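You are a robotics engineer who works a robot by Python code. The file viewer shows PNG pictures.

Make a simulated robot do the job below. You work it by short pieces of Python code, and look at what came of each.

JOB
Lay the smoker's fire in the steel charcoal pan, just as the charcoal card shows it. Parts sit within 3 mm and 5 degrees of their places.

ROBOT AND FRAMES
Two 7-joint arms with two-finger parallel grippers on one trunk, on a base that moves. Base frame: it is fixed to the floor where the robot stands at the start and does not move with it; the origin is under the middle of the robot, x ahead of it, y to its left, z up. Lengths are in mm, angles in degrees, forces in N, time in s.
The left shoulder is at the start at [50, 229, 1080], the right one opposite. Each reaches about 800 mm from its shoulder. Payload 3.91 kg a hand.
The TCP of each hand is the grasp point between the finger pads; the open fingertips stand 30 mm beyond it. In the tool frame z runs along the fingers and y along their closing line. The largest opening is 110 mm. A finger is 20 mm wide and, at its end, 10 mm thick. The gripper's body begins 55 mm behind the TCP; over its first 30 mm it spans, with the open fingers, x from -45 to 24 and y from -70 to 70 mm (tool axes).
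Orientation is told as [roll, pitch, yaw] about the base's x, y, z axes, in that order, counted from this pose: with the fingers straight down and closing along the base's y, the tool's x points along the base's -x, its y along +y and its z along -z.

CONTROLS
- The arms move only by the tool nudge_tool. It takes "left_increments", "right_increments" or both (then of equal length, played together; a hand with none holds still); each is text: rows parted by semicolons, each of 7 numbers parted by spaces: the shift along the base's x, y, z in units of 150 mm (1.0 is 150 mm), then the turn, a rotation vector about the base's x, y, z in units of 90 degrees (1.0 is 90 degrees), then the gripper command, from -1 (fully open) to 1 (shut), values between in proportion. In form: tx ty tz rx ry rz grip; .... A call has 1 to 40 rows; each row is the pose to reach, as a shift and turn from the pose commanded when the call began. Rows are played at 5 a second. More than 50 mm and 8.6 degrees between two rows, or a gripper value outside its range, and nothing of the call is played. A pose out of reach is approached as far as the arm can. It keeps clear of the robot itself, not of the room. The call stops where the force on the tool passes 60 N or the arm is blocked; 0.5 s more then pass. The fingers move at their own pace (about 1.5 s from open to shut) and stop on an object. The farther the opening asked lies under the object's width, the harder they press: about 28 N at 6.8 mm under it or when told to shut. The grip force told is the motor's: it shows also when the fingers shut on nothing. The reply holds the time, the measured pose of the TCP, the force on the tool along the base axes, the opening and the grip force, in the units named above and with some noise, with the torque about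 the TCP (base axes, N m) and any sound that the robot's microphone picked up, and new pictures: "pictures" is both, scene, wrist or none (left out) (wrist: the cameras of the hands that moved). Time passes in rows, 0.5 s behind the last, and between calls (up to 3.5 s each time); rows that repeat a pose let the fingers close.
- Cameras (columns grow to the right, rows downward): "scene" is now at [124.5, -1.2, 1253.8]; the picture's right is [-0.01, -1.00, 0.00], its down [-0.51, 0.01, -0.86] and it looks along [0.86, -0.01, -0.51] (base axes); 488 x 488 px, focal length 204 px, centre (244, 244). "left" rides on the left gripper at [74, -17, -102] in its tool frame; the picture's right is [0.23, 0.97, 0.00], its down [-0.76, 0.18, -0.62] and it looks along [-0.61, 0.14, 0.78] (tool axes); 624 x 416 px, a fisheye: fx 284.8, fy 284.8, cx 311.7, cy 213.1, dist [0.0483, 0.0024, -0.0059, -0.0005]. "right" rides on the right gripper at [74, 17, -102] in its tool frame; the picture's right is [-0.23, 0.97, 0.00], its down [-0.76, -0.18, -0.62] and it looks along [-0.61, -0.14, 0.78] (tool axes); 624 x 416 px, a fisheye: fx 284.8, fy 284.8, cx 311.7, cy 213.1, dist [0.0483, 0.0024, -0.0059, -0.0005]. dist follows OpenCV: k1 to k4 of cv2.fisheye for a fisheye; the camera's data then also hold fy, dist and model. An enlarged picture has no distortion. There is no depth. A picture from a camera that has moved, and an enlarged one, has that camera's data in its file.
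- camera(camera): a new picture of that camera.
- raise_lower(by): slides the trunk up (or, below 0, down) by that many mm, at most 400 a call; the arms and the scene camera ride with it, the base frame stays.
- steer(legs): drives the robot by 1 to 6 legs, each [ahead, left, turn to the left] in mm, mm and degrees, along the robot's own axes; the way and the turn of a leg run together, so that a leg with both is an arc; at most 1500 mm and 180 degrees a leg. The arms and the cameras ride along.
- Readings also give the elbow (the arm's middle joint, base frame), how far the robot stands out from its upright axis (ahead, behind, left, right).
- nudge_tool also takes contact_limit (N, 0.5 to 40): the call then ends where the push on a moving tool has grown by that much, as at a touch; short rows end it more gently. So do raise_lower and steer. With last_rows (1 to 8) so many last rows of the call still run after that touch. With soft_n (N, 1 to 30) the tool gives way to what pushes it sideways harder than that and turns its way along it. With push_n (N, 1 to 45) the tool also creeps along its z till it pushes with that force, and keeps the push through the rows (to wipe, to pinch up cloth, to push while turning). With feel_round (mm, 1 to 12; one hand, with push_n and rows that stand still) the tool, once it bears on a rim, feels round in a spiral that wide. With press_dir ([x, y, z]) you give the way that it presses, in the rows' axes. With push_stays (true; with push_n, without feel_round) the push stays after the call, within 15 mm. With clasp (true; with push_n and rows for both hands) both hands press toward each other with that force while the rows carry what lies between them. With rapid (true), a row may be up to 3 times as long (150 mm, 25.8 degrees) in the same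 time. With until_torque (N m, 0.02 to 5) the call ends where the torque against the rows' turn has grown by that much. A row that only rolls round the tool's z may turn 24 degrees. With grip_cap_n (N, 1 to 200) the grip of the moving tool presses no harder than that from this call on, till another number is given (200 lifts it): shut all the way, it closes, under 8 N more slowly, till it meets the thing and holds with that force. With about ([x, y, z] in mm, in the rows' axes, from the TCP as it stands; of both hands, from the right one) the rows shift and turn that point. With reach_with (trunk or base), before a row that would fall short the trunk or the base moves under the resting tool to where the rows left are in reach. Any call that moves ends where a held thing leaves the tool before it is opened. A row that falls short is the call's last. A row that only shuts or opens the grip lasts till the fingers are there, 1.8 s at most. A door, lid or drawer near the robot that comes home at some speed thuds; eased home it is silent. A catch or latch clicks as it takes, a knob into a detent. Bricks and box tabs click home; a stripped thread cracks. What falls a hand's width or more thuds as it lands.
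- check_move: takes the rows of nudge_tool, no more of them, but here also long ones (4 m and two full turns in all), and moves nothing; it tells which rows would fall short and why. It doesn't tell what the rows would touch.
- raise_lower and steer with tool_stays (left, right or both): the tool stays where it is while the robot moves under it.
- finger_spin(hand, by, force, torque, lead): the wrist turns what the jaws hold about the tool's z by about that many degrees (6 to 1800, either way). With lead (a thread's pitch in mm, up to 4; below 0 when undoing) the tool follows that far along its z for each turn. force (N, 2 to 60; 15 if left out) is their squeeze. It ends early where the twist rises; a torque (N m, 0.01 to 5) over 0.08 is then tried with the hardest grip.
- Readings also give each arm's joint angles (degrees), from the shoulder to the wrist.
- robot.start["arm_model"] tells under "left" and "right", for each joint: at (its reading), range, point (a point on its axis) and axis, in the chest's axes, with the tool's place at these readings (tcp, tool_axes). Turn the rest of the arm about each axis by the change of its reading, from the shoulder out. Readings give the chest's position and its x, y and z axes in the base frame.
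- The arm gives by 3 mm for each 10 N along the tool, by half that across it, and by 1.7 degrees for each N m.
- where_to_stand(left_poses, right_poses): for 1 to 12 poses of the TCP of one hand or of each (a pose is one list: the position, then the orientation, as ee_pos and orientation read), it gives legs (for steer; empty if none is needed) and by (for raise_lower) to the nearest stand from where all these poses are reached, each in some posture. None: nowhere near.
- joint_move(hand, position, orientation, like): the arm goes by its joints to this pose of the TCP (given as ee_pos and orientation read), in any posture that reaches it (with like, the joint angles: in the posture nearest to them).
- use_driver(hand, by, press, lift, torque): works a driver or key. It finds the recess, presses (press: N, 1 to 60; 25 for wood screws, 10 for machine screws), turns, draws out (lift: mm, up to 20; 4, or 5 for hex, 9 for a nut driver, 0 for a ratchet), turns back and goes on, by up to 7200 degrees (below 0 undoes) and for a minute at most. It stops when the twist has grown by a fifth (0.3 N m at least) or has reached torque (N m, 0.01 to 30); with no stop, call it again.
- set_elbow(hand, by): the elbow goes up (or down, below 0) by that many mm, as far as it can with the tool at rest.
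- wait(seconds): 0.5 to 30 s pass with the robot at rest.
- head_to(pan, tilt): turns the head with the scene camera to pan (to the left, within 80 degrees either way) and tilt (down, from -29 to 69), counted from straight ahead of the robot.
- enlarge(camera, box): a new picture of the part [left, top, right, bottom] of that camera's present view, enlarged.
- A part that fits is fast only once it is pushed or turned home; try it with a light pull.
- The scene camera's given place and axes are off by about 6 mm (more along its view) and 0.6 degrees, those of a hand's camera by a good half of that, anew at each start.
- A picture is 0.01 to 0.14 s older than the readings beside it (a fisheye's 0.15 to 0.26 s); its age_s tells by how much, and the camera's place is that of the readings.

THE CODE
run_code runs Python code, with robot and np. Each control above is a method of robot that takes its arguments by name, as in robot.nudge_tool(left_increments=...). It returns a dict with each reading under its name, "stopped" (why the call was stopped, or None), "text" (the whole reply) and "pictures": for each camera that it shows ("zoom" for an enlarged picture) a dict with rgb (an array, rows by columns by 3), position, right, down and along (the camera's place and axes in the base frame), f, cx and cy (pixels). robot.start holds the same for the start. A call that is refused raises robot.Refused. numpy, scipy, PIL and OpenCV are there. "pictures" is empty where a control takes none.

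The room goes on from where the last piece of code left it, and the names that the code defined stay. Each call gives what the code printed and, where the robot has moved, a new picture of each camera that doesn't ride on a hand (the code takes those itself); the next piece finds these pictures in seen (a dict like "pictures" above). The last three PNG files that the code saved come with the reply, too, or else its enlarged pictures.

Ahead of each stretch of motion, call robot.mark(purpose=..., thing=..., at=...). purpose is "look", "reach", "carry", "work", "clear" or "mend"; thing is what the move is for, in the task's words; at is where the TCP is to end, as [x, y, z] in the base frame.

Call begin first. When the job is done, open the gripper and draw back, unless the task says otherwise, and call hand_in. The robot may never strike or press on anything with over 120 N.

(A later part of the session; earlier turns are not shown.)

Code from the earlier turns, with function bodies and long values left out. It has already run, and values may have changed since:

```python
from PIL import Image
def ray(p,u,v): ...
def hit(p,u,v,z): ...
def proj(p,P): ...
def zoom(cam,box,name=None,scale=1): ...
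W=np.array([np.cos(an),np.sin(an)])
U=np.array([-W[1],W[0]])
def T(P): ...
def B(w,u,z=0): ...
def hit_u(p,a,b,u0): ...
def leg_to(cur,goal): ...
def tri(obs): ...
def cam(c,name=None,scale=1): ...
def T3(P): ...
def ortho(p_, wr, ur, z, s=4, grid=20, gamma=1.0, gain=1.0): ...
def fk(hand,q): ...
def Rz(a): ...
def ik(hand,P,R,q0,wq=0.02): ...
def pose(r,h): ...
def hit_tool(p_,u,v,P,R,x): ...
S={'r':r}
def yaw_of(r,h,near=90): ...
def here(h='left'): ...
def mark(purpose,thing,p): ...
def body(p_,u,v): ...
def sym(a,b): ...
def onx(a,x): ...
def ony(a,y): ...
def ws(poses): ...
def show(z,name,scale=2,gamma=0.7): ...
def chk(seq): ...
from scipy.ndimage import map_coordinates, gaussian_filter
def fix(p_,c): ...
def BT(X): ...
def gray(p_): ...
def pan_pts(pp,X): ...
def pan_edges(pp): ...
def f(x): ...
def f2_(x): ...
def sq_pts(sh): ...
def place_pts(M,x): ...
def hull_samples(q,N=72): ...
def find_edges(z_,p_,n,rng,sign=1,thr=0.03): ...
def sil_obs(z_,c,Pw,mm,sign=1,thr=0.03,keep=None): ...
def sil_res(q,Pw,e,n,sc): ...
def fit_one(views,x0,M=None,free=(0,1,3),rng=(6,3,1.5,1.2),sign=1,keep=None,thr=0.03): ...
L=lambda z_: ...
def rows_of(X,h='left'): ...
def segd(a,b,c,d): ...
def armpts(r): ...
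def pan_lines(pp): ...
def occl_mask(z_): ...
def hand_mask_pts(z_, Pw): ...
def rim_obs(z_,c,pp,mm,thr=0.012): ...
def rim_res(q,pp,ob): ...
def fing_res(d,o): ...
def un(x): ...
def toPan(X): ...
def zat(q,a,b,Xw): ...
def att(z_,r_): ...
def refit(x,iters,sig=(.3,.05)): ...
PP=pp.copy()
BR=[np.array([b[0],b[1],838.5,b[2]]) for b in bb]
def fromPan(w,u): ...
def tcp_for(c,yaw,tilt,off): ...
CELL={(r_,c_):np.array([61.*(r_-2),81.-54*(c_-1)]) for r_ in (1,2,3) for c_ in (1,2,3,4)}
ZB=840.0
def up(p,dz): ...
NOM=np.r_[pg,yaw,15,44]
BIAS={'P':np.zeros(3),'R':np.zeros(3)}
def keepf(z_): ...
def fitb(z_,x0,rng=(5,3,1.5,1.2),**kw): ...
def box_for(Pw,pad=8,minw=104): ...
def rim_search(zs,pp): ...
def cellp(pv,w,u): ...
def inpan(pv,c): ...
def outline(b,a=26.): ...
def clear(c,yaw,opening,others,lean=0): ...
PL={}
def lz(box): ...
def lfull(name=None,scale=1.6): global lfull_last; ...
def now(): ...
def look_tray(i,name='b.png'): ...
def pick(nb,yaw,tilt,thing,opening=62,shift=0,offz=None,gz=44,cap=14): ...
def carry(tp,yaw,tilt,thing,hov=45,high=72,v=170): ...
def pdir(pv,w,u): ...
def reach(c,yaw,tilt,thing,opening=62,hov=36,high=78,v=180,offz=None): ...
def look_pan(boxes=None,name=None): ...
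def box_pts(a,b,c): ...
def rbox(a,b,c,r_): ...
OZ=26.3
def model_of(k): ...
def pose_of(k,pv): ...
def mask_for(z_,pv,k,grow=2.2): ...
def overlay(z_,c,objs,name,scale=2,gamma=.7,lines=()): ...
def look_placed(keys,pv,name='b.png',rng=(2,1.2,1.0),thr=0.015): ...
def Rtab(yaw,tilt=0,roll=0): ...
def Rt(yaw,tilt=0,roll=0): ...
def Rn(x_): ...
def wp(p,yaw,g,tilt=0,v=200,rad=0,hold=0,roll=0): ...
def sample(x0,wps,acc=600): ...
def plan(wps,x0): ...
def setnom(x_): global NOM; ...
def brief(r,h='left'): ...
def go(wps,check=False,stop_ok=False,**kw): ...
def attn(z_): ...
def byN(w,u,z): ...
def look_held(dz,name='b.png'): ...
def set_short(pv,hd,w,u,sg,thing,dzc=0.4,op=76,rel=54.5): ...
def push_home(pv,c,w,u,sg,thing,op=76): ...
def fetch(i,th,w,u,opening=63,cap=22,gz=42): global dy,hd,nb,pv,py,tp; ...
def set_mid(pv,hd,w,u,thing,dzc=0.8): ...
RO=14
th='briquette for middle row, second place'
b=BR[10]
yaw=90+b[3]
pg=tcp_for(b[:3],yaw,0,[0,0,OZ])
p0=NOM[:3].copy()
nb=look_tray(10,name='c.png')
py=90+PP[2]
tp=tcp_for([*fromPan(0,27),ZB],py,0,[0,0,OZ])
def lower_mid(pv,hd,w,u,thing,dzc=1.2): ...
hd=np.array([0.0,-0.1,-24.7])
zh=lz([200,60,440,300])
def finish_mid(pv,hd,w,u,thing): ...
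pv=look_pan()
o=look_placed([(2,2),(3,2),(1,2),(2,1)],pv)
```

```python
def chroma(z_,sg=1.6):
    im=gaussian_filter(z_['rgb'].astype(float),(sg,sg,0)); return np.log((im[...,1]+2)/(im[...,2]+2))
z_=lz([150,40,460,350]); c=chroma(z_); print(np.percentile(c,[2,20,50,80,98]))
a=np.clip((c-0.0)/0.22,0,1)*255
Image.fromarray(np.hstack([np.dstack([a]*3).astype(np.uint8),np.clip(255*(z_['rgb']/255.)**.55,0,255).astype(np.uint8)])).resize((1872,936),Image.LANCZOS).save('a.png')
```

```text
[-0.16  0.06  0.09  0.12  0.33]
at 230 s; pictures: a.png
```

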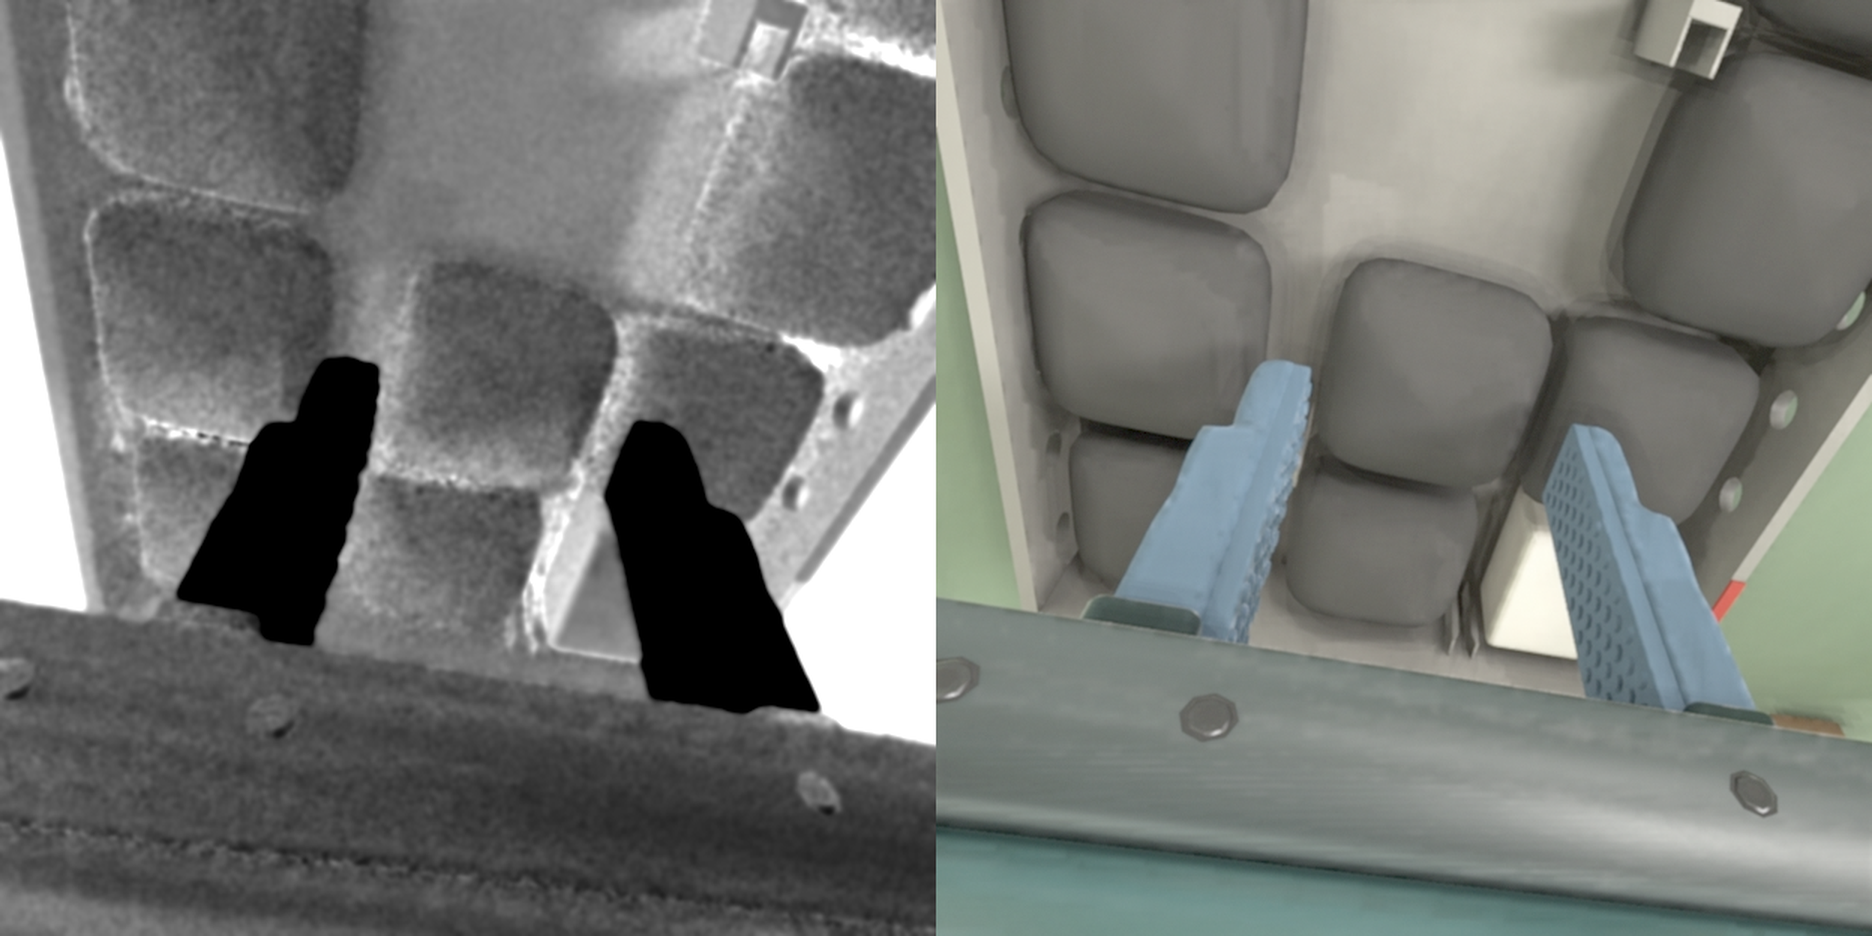

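```python
SH=np.array([25.8,16.0,4.6,2.7])
def gfit(z_,x0,M,om,rw=3.,ru=3.,ry=4.):
    q=fix(z_,'left'); g_=gaussian_filter(np.log(z_['rgb'].astype(float).mean(2)+12),0.9); gy,gx=np.gradient(g_); x=np.array(x0,float)
    for step,(a,b,c),ys in ((0.4,(rw,ru,ry),2.),(0.12,(.48,.48,1.5),.5)):
        best=None
        Pw=place_pts(M,x); c0=proj(q,Pw.mean(0))[0]; Jw=proj(q,Pw.mean(0)+np.r_[W,0])[0]-c0; Ju=proj(q,Pw.mean(0)+np.r_[U,0])[0]-c0
        for dy in np.arange(-c,c+.01,ys):
            xx=x.copy(); xx[3]+=dy; p_,n=hull_samples(proj(q,place_pts(M,xx)),120)
            ok=(p_.min(1)>6)&(p_.max(1)<617); ok[ok]&=om[p_[ok,1].astype(int),p_[ok,0].astype(int)]==0; p_,n=p_[ok],n[ok]
            if len(p_)<8: continue
            D=np.array([(i,j) for i in np.arange(-a,a+.01,step) for j in np.arange(-b,b+.01,step)])
            Q=p_[None]+D[:,:1,None]*Jw+D[:,1:,None]*Ju-.5
            v=abs(map_coordinates(gx,[Q[...,1],Q[...,0]],order=1)*n[:,0]+map_coordinates(gy,[Q[...,1],Q[...,0]],order=1)*n[:,1])
            s_=np.sqrt(v+0.002).mean(1); i=s_.argmax()
            if best is None or s_[i]>best[0]: best=(s_[i],D[i],dy,len(p_))
        x[:2]+=best[1]; x[3]+=best[2]
    return x,best[3],best[0]
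def look_placed(keys,pv,name='b.png',r=2.8,ry=4.):
    lfull(); out={}; ims=[]
    for k in keys:
        M=model_of(k); x0=pose_of(k,pv); z_=lz(box_for(place_pts(M,x0),12)); q=fix(z_,'left')
        nearer={j:PL[j] for j in PL if j==k or np.linalg.norm(B(*pose_of(j,pv)[:3])-q['position'])<np.linalg.norm(B(*x0[:3])-q['position'])}
        keep_=dict(PL); PL.clear(); PL.update(nearer); om=mask_for(z_,pv,k,grow=1.5); PL.clear(); PL.update(keep_)
        try: o=gfit(z_,x0,M,om,r,r,ry)
        except Exception as e: print(k,'no fit'); continue
        c=inpan(pv,o[0]); out[k]=np.r_[c,o[0][3]-pv[2]]
        print(k,'at',out[k],'err',c-CELL[k],o[1],round(o[2],3))
        ims.append(overlay(z_,'left',[place_pts(M,o[0])],None,1.2,.5))
    if name and ims:
        if len(ims)>2:
            ims+=[np.zeros_like(ims[0])]*(len(ims)%2); im=np.vstack([np.hstack(ims[i:i+2]) for i in range(0,len(ims),2)])
        else: im=np.hstack(ims)
        Image.fromarray(im).save(name)
    return out
pv=look_pan(); pv_=pv.copy()
PL[1,2]=np.array([-55.,27,0]); PL[3,2]=np.array([64.5,27.8,0]); PL[2,2]=np.array([-1.8,27,0])
o=look_placed([(1,2),(2,2),(3,2),(2,1)],pv,r=4)
```

```text
pan [443.5  799.27  -0.5  864.02] d [-0.8   0.01  0.35  2.69] n [ 0 23  0 21  0 25  0 22] med 0.13
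(1, 2) at [-55.37  27.72   0.5 ] err [5.63 0.72] 76 0.276
(2, 2) at [-2.2  26.88 -0.5 ] err [-2.2  -0.12] 120 0.245
(3, 2) at [64.33 28.56  0.  ] err [3.33 1.56] 95 0.274
(2, 1) at [ 0.21 84.39 -0.68] err [0.21 3.39] 89 0.17
at 230 s; pictures: b.png
```

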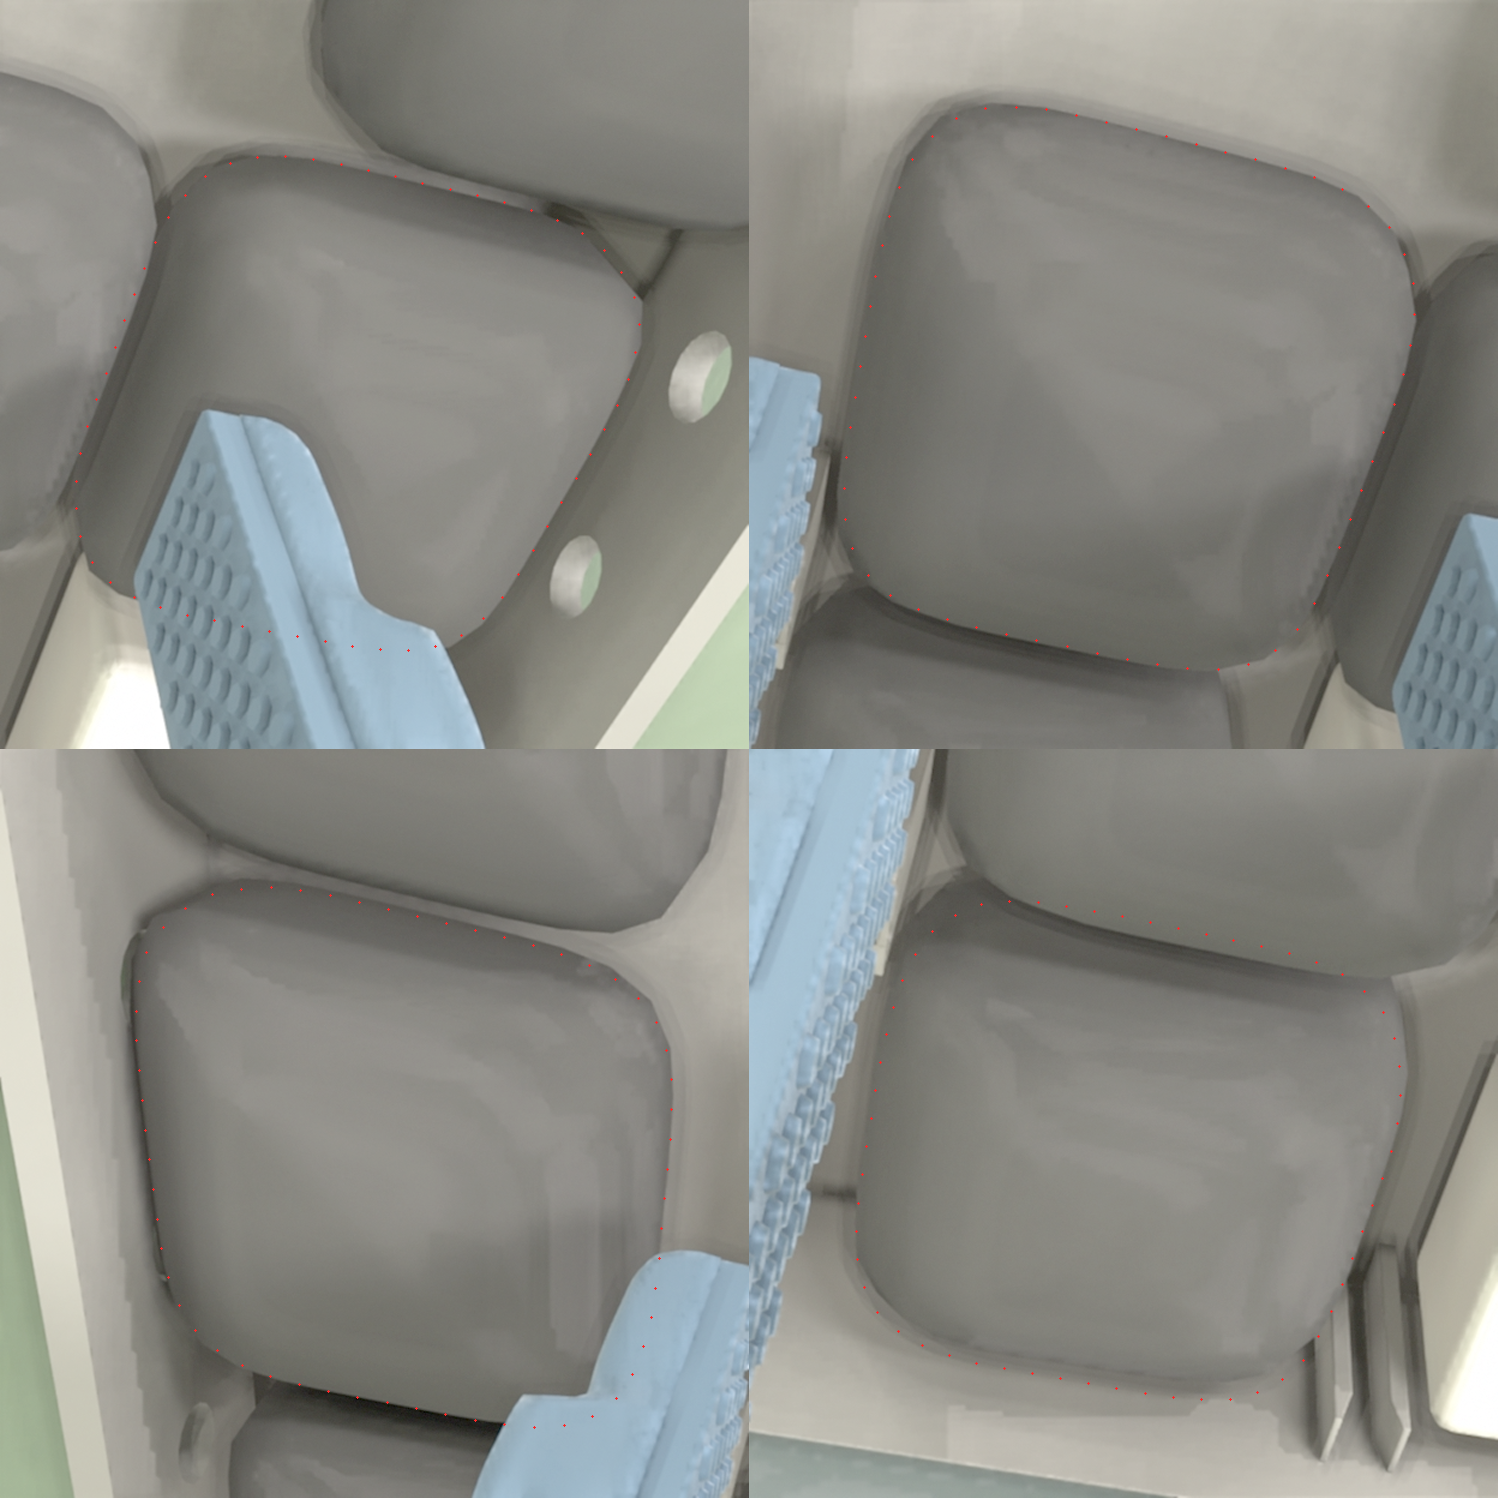

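```python
import inspect
print(PL,PP,BIAS,SH if np.size(SH)<20 else np.shape(SH))
lfull('a.png')
```

```text
{(3, 2): array([64.5, 27.8,  0. ]), (3, 4): array([ 62.12, -81.07,   1.62]), (1, 3): array([-62.71, -27.63,  -0.44]), (1, 1): array([-60.6 ,  82.  ,  -0.26]), (3, 3): array([ 62.85, -27.26,   0.16]), (3, 1): array([61.01, 81.6 ,  0.  ]), (1, 2): array([-55.,  27.,   0.]), (1, 4): array([-62.8 , -81.8 ,  -0.07]), (2, 1): array([ 0.64, 80.71,  0.82]), (2, 2): array([-1.8, 27. ,  0. ])} [444.3  799.26  -0.85  94.4  113.51 861.33   4.31] {'P': array([-0.61, -2.65, -0.3 ]), 'R': array([0., 0., 0.])} [25.8 16.   4.6  2.7]
at 230 s; pictures: a.png
```

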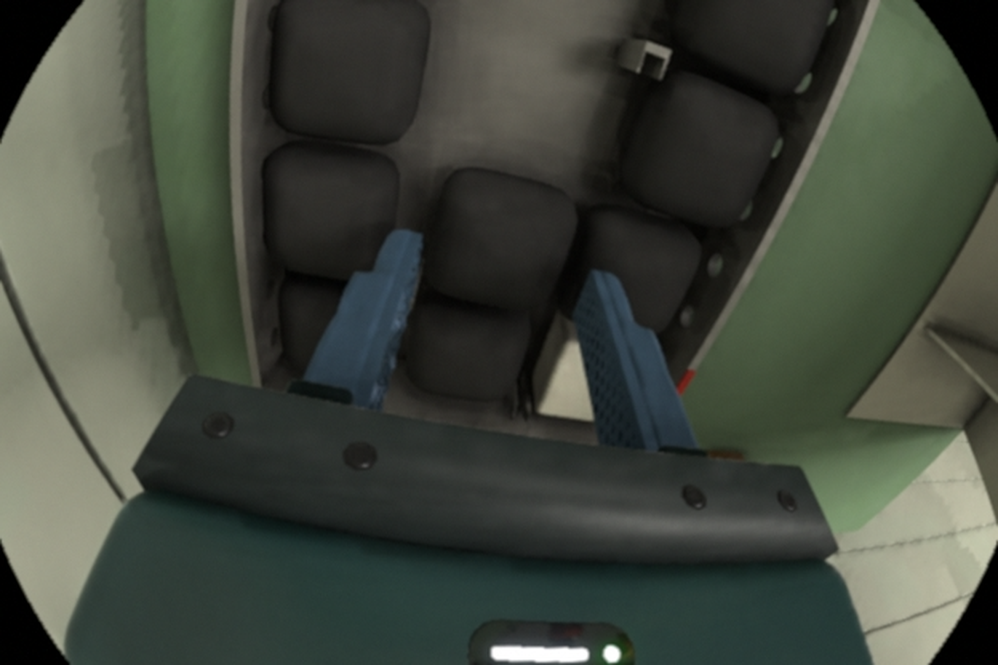

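```python
pv=look_pan()
o=look_placed([(1,2),(2,2),(3,2),(2,1)],pv,name='b.png',r=3)
```

```text
pan [443.5  799.27  -0.5  864.02] d [-0.8   0.01  0.35  2.69] n [ 0 23  0 21  0 25  0 22] med 0.14
(1, 2) at [-55.33  27.76   0.5 ] err [5.67 0.76] 75 0.276
(2, 2) at [-2.12 26.92 -0.5 ] err [-2.12 -0.08] 120 0.259
(3, 2) at [64.29 28.52  0.5 ] err [3.29 1.52] 101 0.269
(2, 1) at [ 0.17 84.19  0.32] err [0.17 3.19] 89 0.166
at 230 s; pictures: b.png
```

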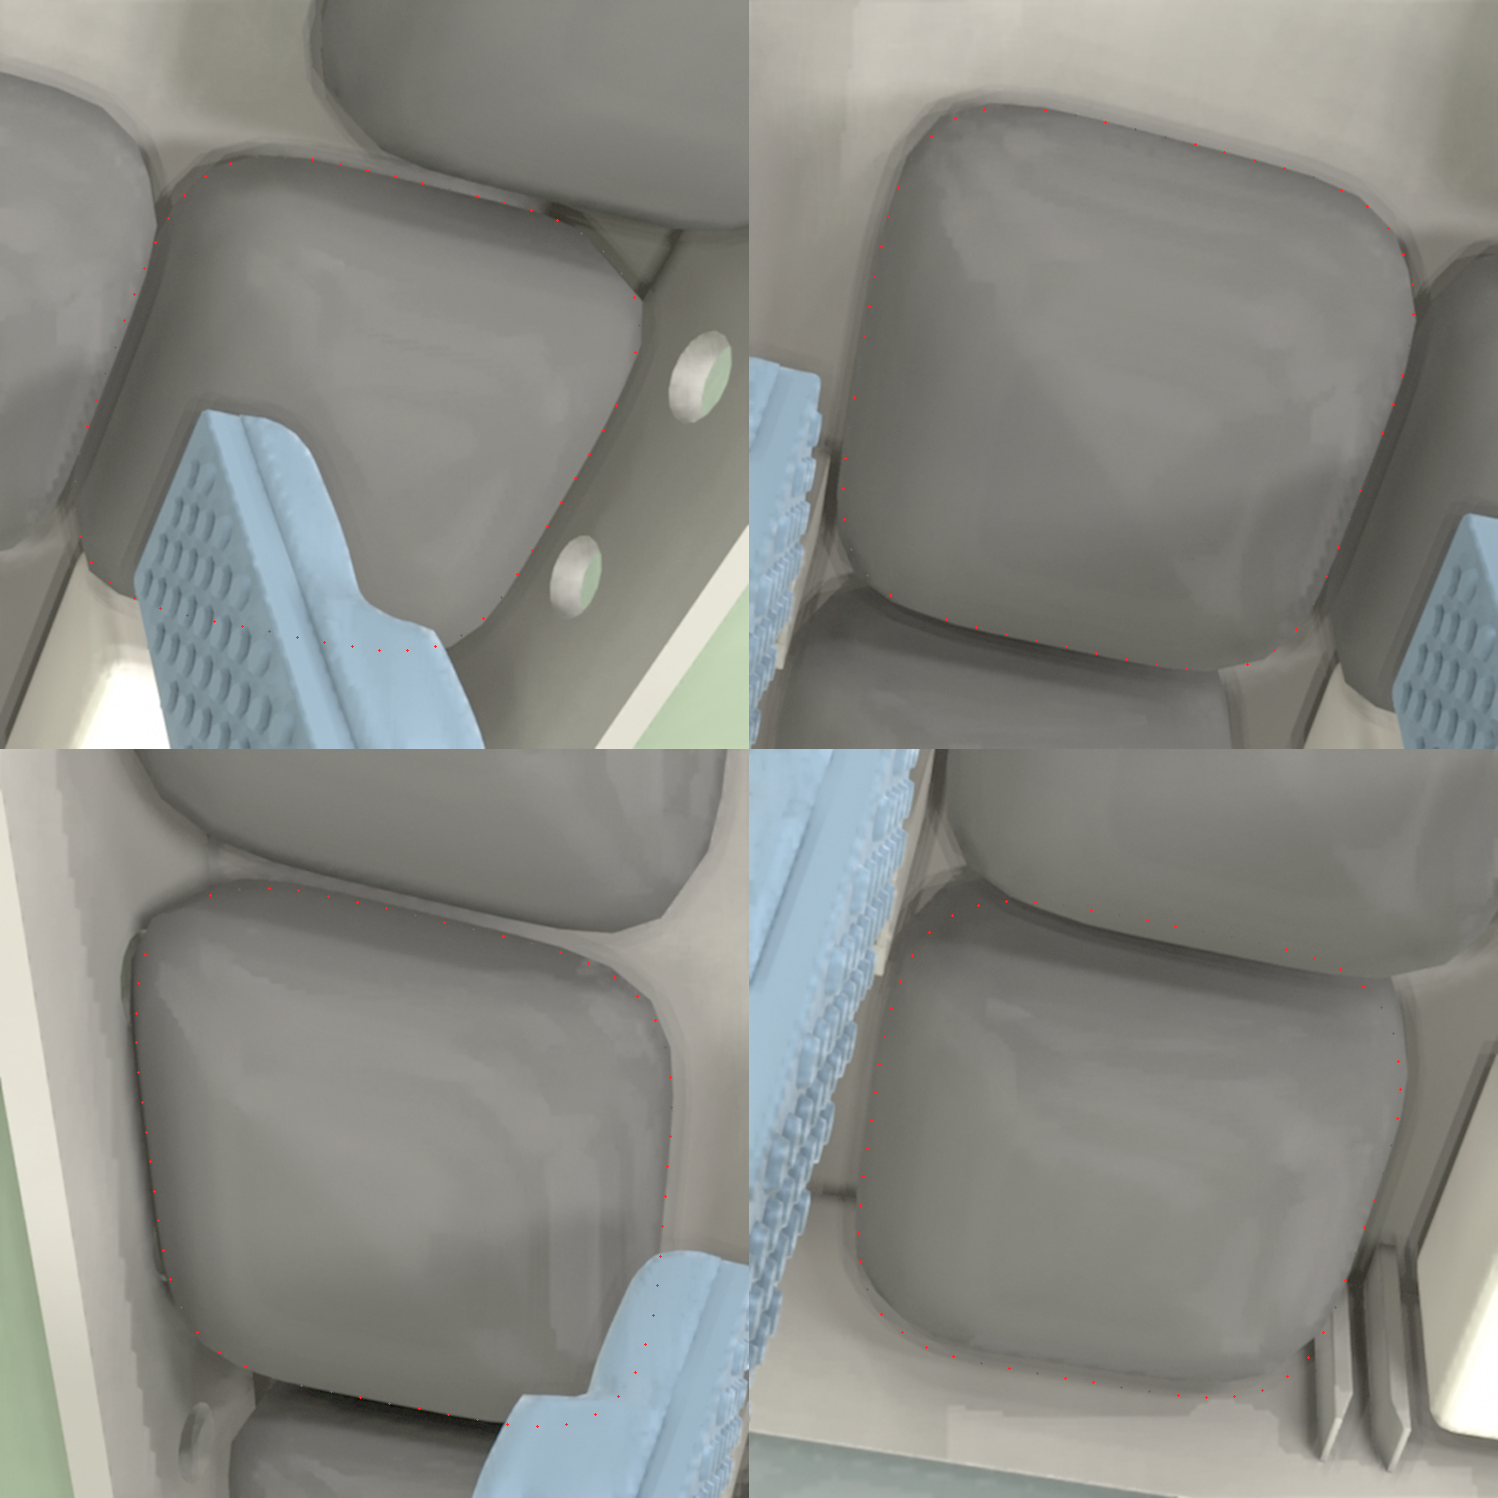

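```python
py=90+pv[2]
def touch_top(pv,w,u,thing,roll=0,zh=894,zend=884,g=0,purpose='mend'):
    py=90+pv[2]; off=(Rt(py,0,roll)@np.array([0,7,30.])-[0,0,-30]) if roll else np.zeros(3)
    p=np.r_[cellp(pv,w,u),0]-off
    mark(purpose,thing,up(p,887))
    go([wp(up(p,max(NOM[2]+off[2]-2,zh+3)),py,g,v=60,rad=5,roll=roll),wp(up(p,zh),py,g,v=25,hold=0,roll=roll)],grip_cap_n=16)
    go([wp(up(p,zend),py,g,v=8,roll=roll)],contact_limit=3,stop_ok=True)
touch_top(pv,-46,27.5,'briquette R1C2')
print(S['r']['stopped']); lfull('a.png')
```

```text
5 rows, now [397.7 827.2 894.   89.5   0.    0.    0. ]
  t 231.1 | tcp [398.3 827.5 894.9] oerr [-0.1  0.  -0.6] F [ 0.2 -0.2  0.6] grip 24.5 0.1 | elb [ 215.  845. 1320.] card 218 212 q [ 26. 104. -93.  76. -42.  36. -82.] cz 1268.7
7 rows, now [397.7 827.2 887.7  89.5   0.    0.    0. ]
  t 233.2 | tcp [398.1 827.1 887.7] oerr [-0.1  0.  -0.6] F [ 0.2 -0.1 -0.6] grip 0.0 22.4 | elb [ 212.  844. 1313.] card 215 207 q [ 26. 103. -94.  75. -41.  35. -82.] cz 1268.6
   {'stopped in row 7 (left hand)': "the force on the tool changed by as much as was asked; the commanded pose now lies on the row's line, as far along as the tool got"}
stopped in row 7 (left hand): the force on the tool changed by as much as was asked; the commanded pose now lies on the row's line, as far along as the tool got
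at 233 s; pictures: scene, a.png
```

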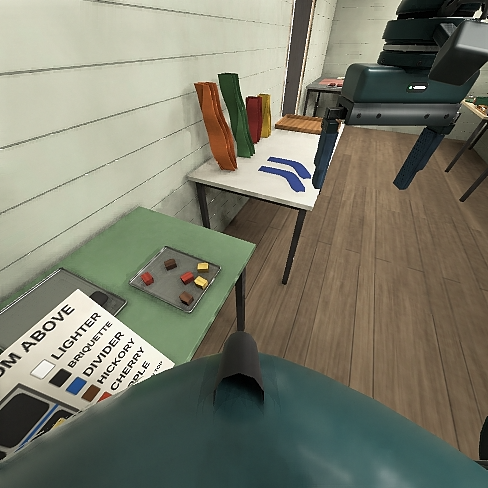

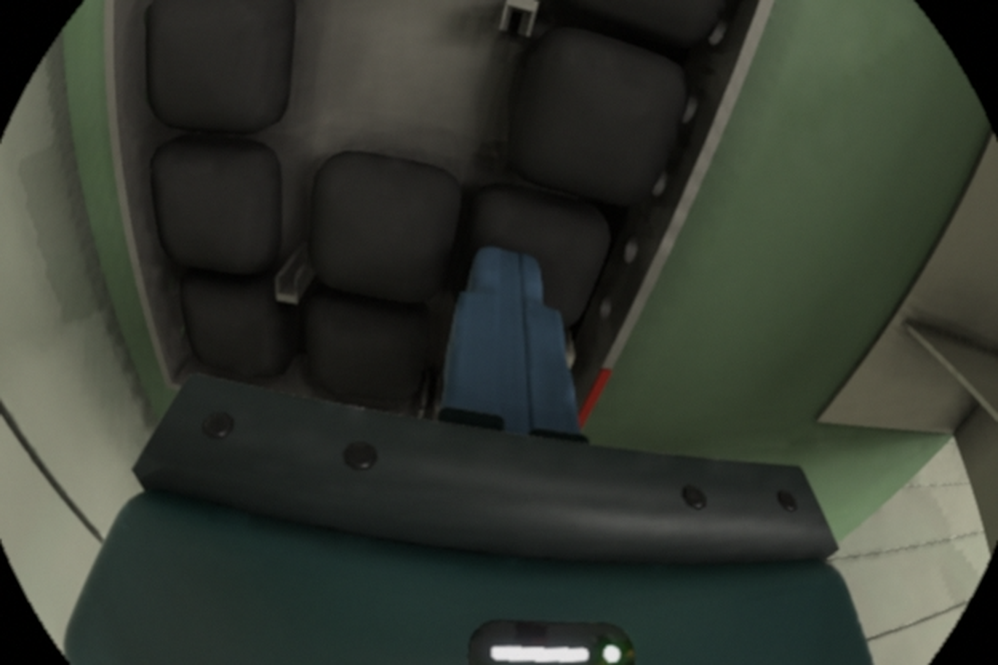

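```python
def drag(pv,dw,du,thing,press=1.5,purpose='mend'):
    p0=NOM[:3].copy(); p1=up(p0,-press); p2=p1+pdir(pv,dw,du)
    mark(purpose,thing,p2)
    go([wp(p1,NOM[3],NOM[5],v=8,roll=NOM[6]),wp(p2,NOM[3],NOM[5],v=6,roll=NOM[6])],contact_limit=12)
pv=look_pan(); o=look_placed([(1,2)],pv,name=None)
drag(pv,-61-o[1,2][0]-0.4,0,'briquette R1C2')
PL[1,2]=np.array([-60.5,27.5,0]); pv=look_pan(); o=look_placed([(1,2),(2,2)],pv,name='b.png',r=4)
```

```text
pan [442.8  799.27  -0.76 862.09] d [-1.5   0.01  0.09  0.76] n [ 0 29  0 17  0 30  0 16] med 0.12
(1, 2) at [-55.53  27.67   0.  ] err [5.47 0.67] 81 0.285
6 rows, now [391.9 827.2 886.2  89.5   0.    0.    0. ]
  t 234.8 | tcp [395.8 826.7 886.8] oerr [-0.2 -0.2 -0.7] F [1.1 0.1 4.5] grip 0.0 22.1 | elb [ 216.  844. 1318.] card 217 208 q [ 26. 103. -94.  76. -41.  34. -82.] cz 1268.7
pan [440.   799.33  -0.68 860.36] d [-4.3   0.08  0.17 -0.97] n [ 0 27  0 17  0 28  0 16] med 0.11
(1, 2) at [-58.11  28.73   1.  ] err [2.89 1.73] 92 0.21
(2, 2) at [-1.17 27.93 -0.5 ] err [-1.17  0.93] 120 0.223
at 235 s; pictures: scene, b.png
```

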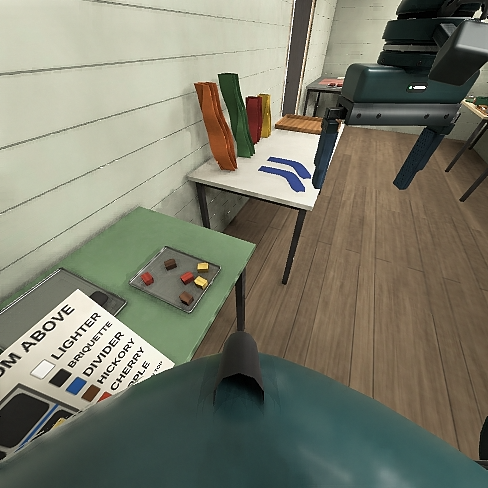

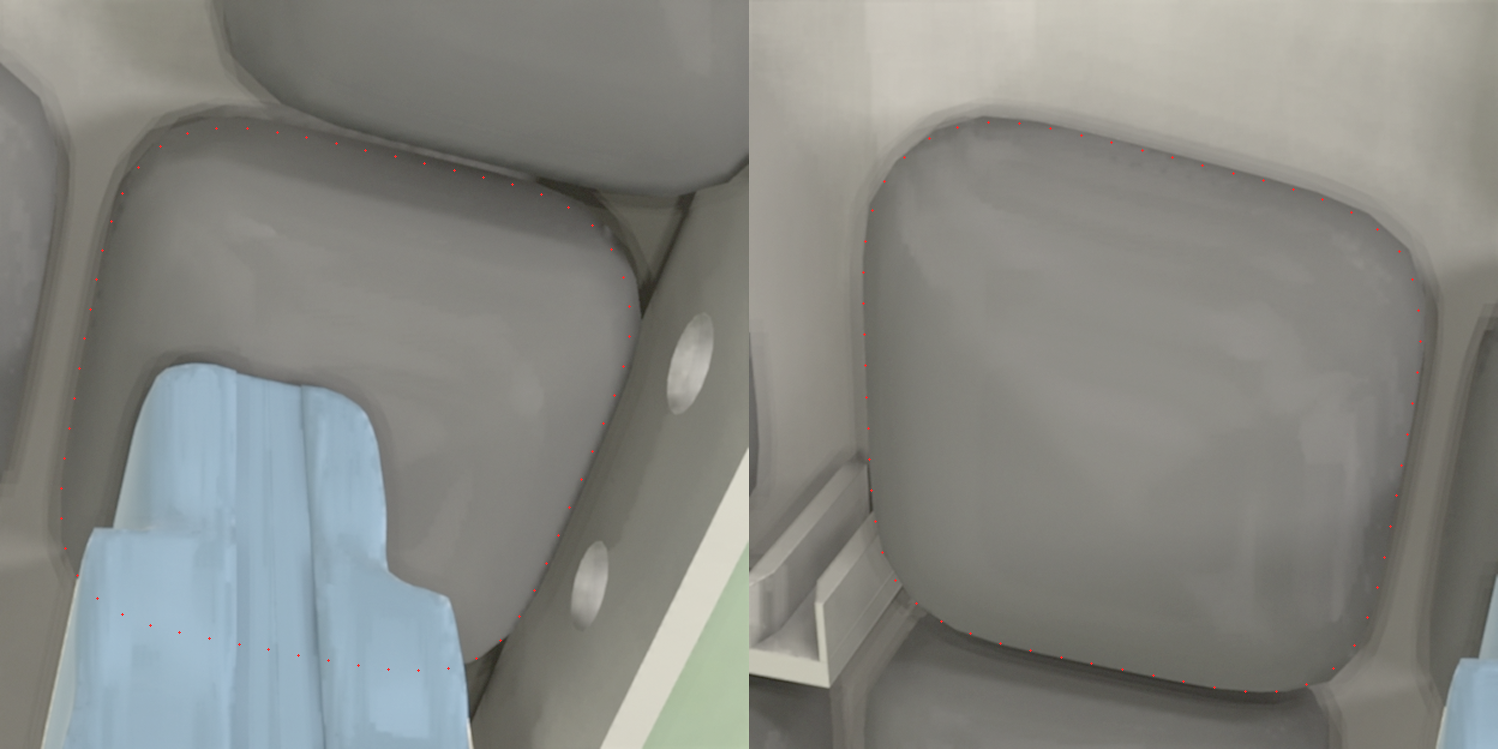

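```python
drag(pv,-2.8,0,'briquette R1C2',press=0.0)
pv=look_pan(); o=look_placed([(1,2),(2,2)],pv,name='b.png',r=3); print(inpan(pv,NOM))
```

```text
3 rows, now [389.1 827.3 886.2  89.5   0.    0.    0. ]
  t 235.7 | tcp [391.7 826.7 887.1] oerr [-0.2 -0.1 -0.7] F [ 1.5 -0.2  4. ] grip 0.0 21.8 | elb [ 213.  844. 1317.] card 217 205 q [ 25. 104. -94.  77. -41.  34. -81.] cz 1268.7
pan [440.97 800.11  -0.66 860.43] d [-3.33  0.85  0.19 -0.9 ] n [ 0 28  1 17  0 28  1 17] med 0.11
(1, 2) at [-62.29  27.     0.  ] err [-1.29 -0.  ] 70 0.247
(2, 2) at [-1.48 26.8   1.  ] err [-1.48 -0.2 ] 120 0.221
[-52.21  26.57]
at 236 s; pictures: scene, b.png
```

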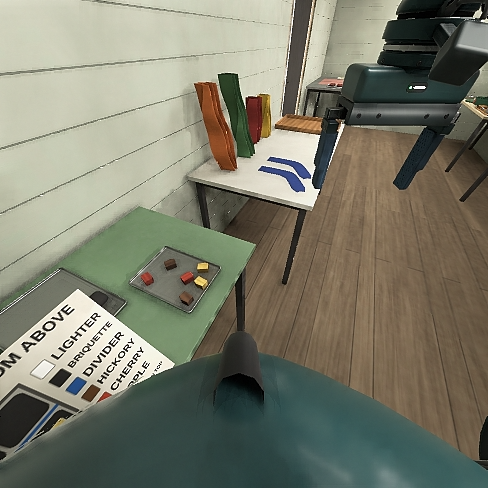

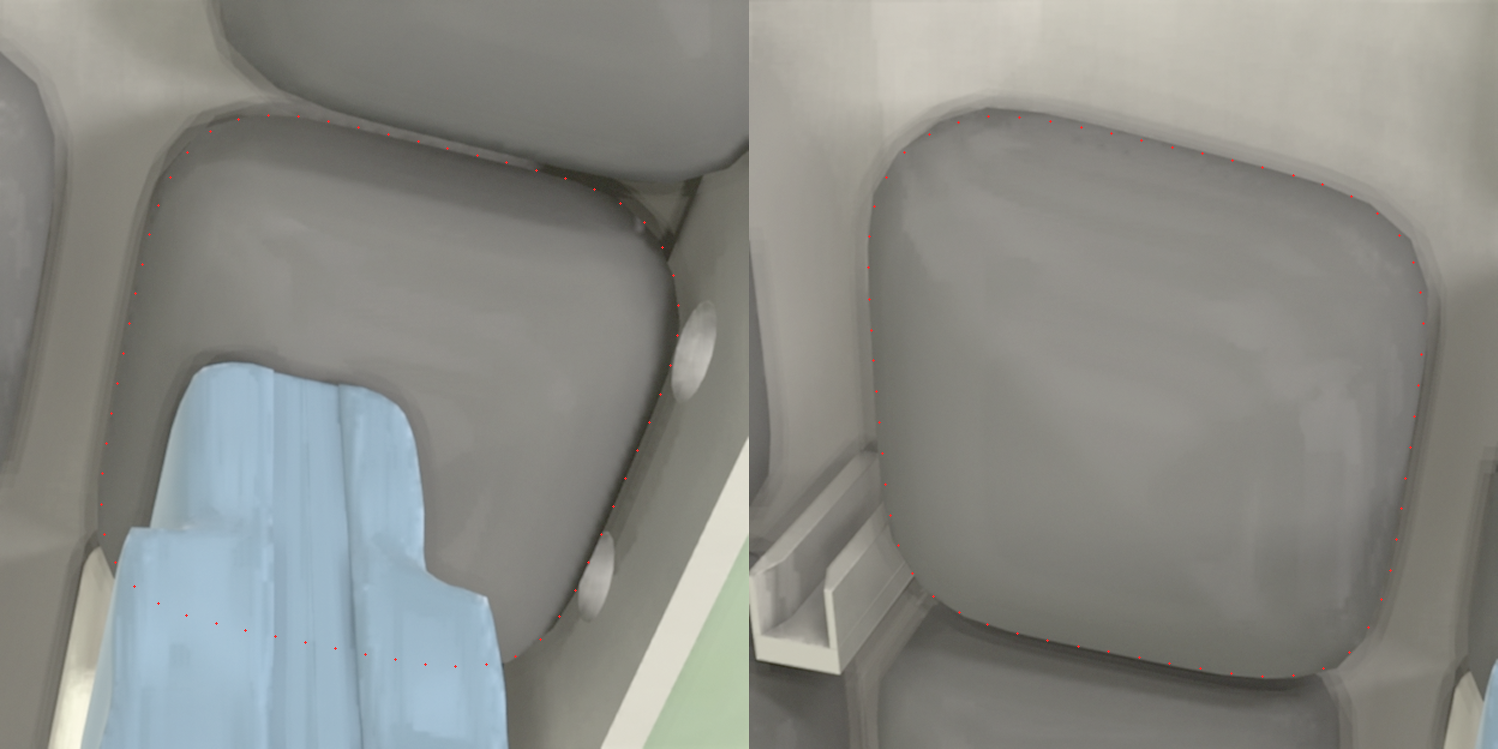

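```python
PL[1,2]=np.array([-62.,27.2,0])
pn=pv.copy(); pn[0]=442.0
mark('mend','briquette R2C2',np.r_[cellp(pn,-10,27),887])
go([wp(up(NOM[:3],9)+pdir(pv,1.0,0),py,0,v=25,rad=4),wp(np.r_[cellp(pn,-10,27),897],py,0,v=60,rad=4),wp(np.r_[cellp(pn,-10,27),893],py,0,v=25)])
pv=look_pan(); o=look_placed([(1,2),(2,2),(3,2)],pv,name='b.png',r=3); print(inpan(pv,NOM))
```

```text
6 rows, now [432.3 827.2 893.   89.5   0.    0.    0. ]
  t 237.4 | tcp [432.  826.7 890.2] oerr [-0.3  0.  -0.6] F [ 0.3  0.5 -1. ] grip 0.0 22.0 | elb [ 221.  836. 1292.] card 201 211 q [ 27.  99. -92.  64. -39.  42. -85.] cz 1268.7
pan [442.99 799.27  -0.56 862.6 ] d [-1.31  0.01  0.29  1.27] n [ 0 25  0 22  0 25  0 22] med 0.12
(1, 2) at [-63.12  27.27   0.  ] err [-2.12  0.27] 104 0.248
(2, 2) at [-2.   26.68 -0.5 ] err [-2.   -0.32] 94 0.232
(3, 2) at [64.29 28.4   0.5 ] err [3.29 1.4 ] 120 0.268
[-10.95  27.85]
at 237 s; pictures: scene, b.png
```

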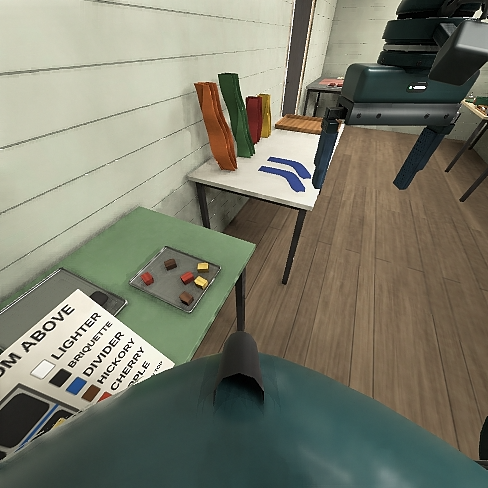

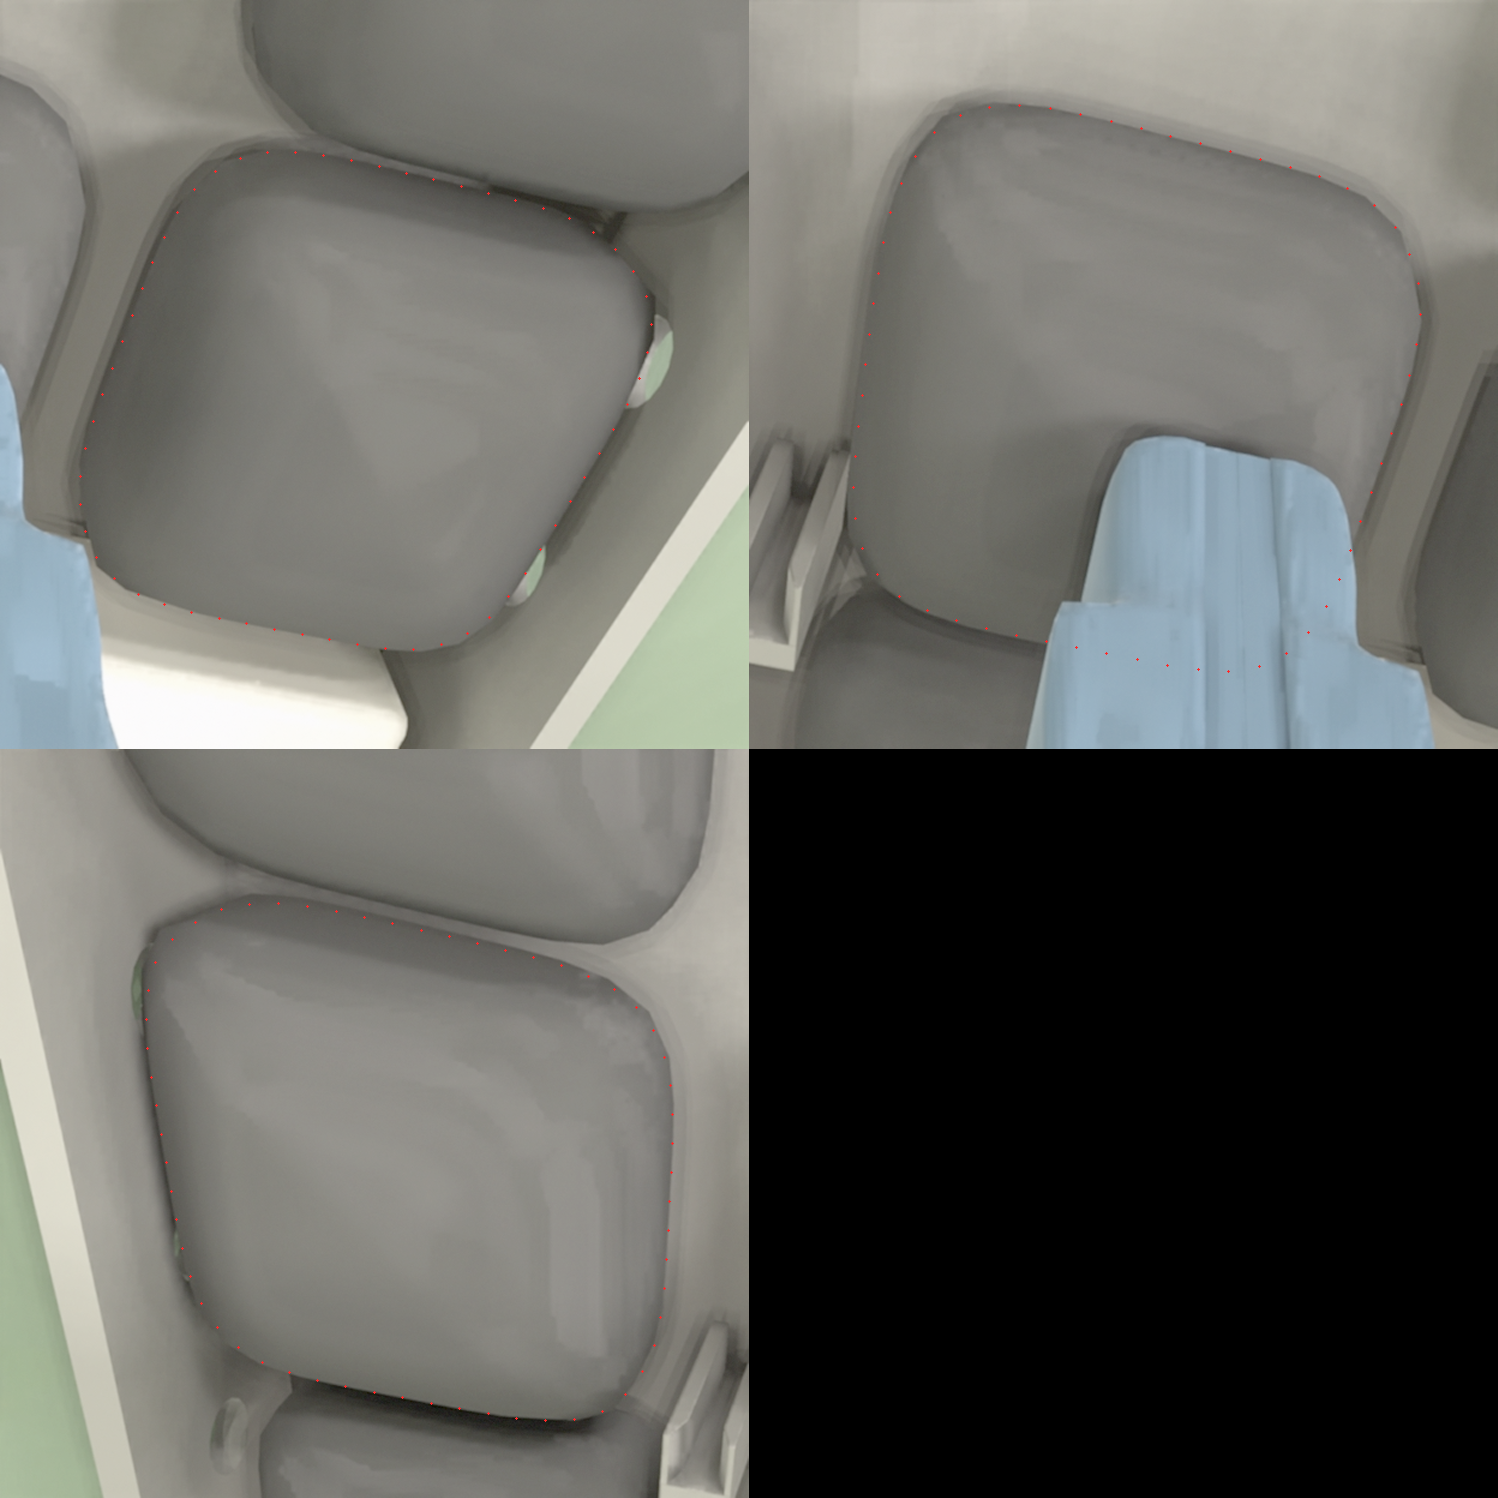

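```python
PL[1,2]=np.array([-62.7,27.2,0])
mark('mend','briquette R2C2',np.r_[NOM[:2],887])
go([wp(np.r_[NOM[:2],884],py,0,v=8)],contact_limit=3,stop_ok=True)
pv=look_pan(); o=look_placed([(2,2)],pv,name=None); print(inpan(pv,NOM))
drag(pv,-o[2,2][0]+0.2,0,'briquette R2C2')
PL[2,2]=np.array([-0.5,27,0]); pv=look_pan(); o=look_placed([(2,2)],pv,name='b.png'); print(inpan(pv,NOM))
```

```text
6 rows, now [432.3 827.2 887.3  89.5   0.    0.    0. ]
  t 239.1 | tcp [431.5 825.8 887.3] oerr [-0.2  0.  -0.6] F [-0.3 -0.7  0.2] grip 0.0 22.2 | elb [ 218.  838. 1289.] card 200 208 q [ 27.  98. -92.  63. -39.  42. -86.] cz 1268.6
   {'stopped in row 6 (left hand)': "the force on the tool changed by as much as was asked; the commanded pose now lies on the row's line, as far along as the tool got"}
pan [443.08 800.06  -0.62 861.56] d [-1.22  0.8   0.23  0.23] n [12 28  0 20  0 29  0 20] med 0.08
(2, 2) at [-1.48 26.56 -1.  ] err [-1.48 -0.44] 93 0.247
[-11.06  27.05]
3 rows, now [434.  827.2 885.8  89.5   0.    0.    0. ]
  t 240.1 | tcp [432.9 827.4 887.5] oerr [-0.3  0.1 -0.6] F [-0.9 -0.4  2.7] grip 0.0 21.7 | elb [ 219.  835. 1288.] card 199 208 q [ 27.  98. -92.  63. -39.  42. -86.] cz 1268.7
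pan [444.27 799.76  -0.67 860.07] d [-0.03  0.5   0.18 -1.26] n [12 28  0 20  1 28  0 20] med 0.08
(2, 2) at [-1.42 26.99  1.  ] err [-1.42 -0.01] 94 0.221
[-10.61  27.32]
at 240 s; pictures: scene, b.png
```

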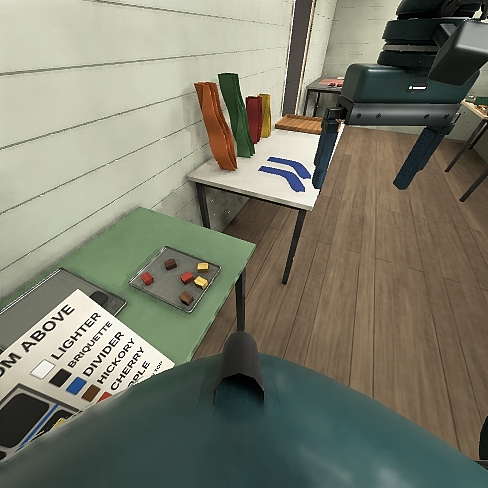

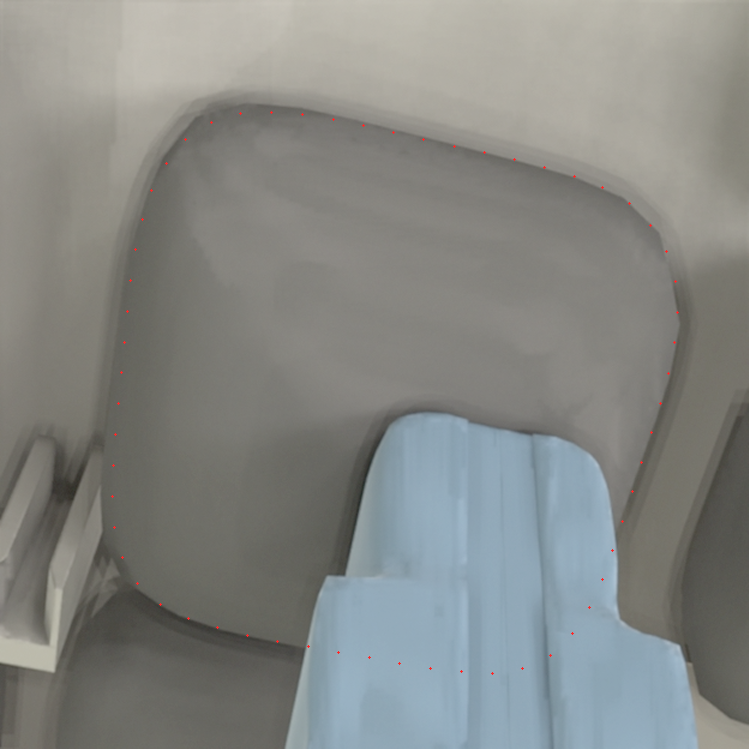

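```python
p0=NOM[:3].copy(); pn=pv.copy(); pn[0]=443.5
pa=p0+pdir(pv,1.4,0)
t=np.r_[cellp(pn,72,28),893]
W_=[wp(pa,py,0,v=6,rad=0.3),wp(up(pa,10)+pdir(pv,1,0),py,0,v=25,rad=4),wp(up(t,5),py,0,v=70,rad=4),wp(t,py,0,v=25)]
X=go(W_,check=True); print(X.round(1))
```

```text
10 rows: left hand would fall short: row 10 (row 10: the arm is stretched; short by 5.0 mm and 0.0 degrees; the last pose is in reach with the trunk moved by -50.0 mm; with reach_with the robot looks for a place from which the rows are in reach)
[[435.1 827.2 885.8  89.5   0.    0.    0. ]
 [435.8 827.2 889.8  89.5   0.    0.    0. ]
 [437.5 827.2 895.   89.5   0.    0.    0. ]
 [449.8 827.1 896.2  89.5   0.    0.    0. ]
 [462.8 827.1 896.5  89.5   0.    0.    0. ]
 [475.8 827.  896.9  89.5   0.    0.    0. ]
 [488.8 827.  897.3  89.5   0.    0.    0. ]
 [501.8 827.  897.6  89.5   0.    0.    0. ]
 [514.3 826.9 897.6  89.5   0.    0.    0. ]
 [515.8 826.9 893.   89.5   0.    0.    0. ]]
at 240 s; pictures: scene
```

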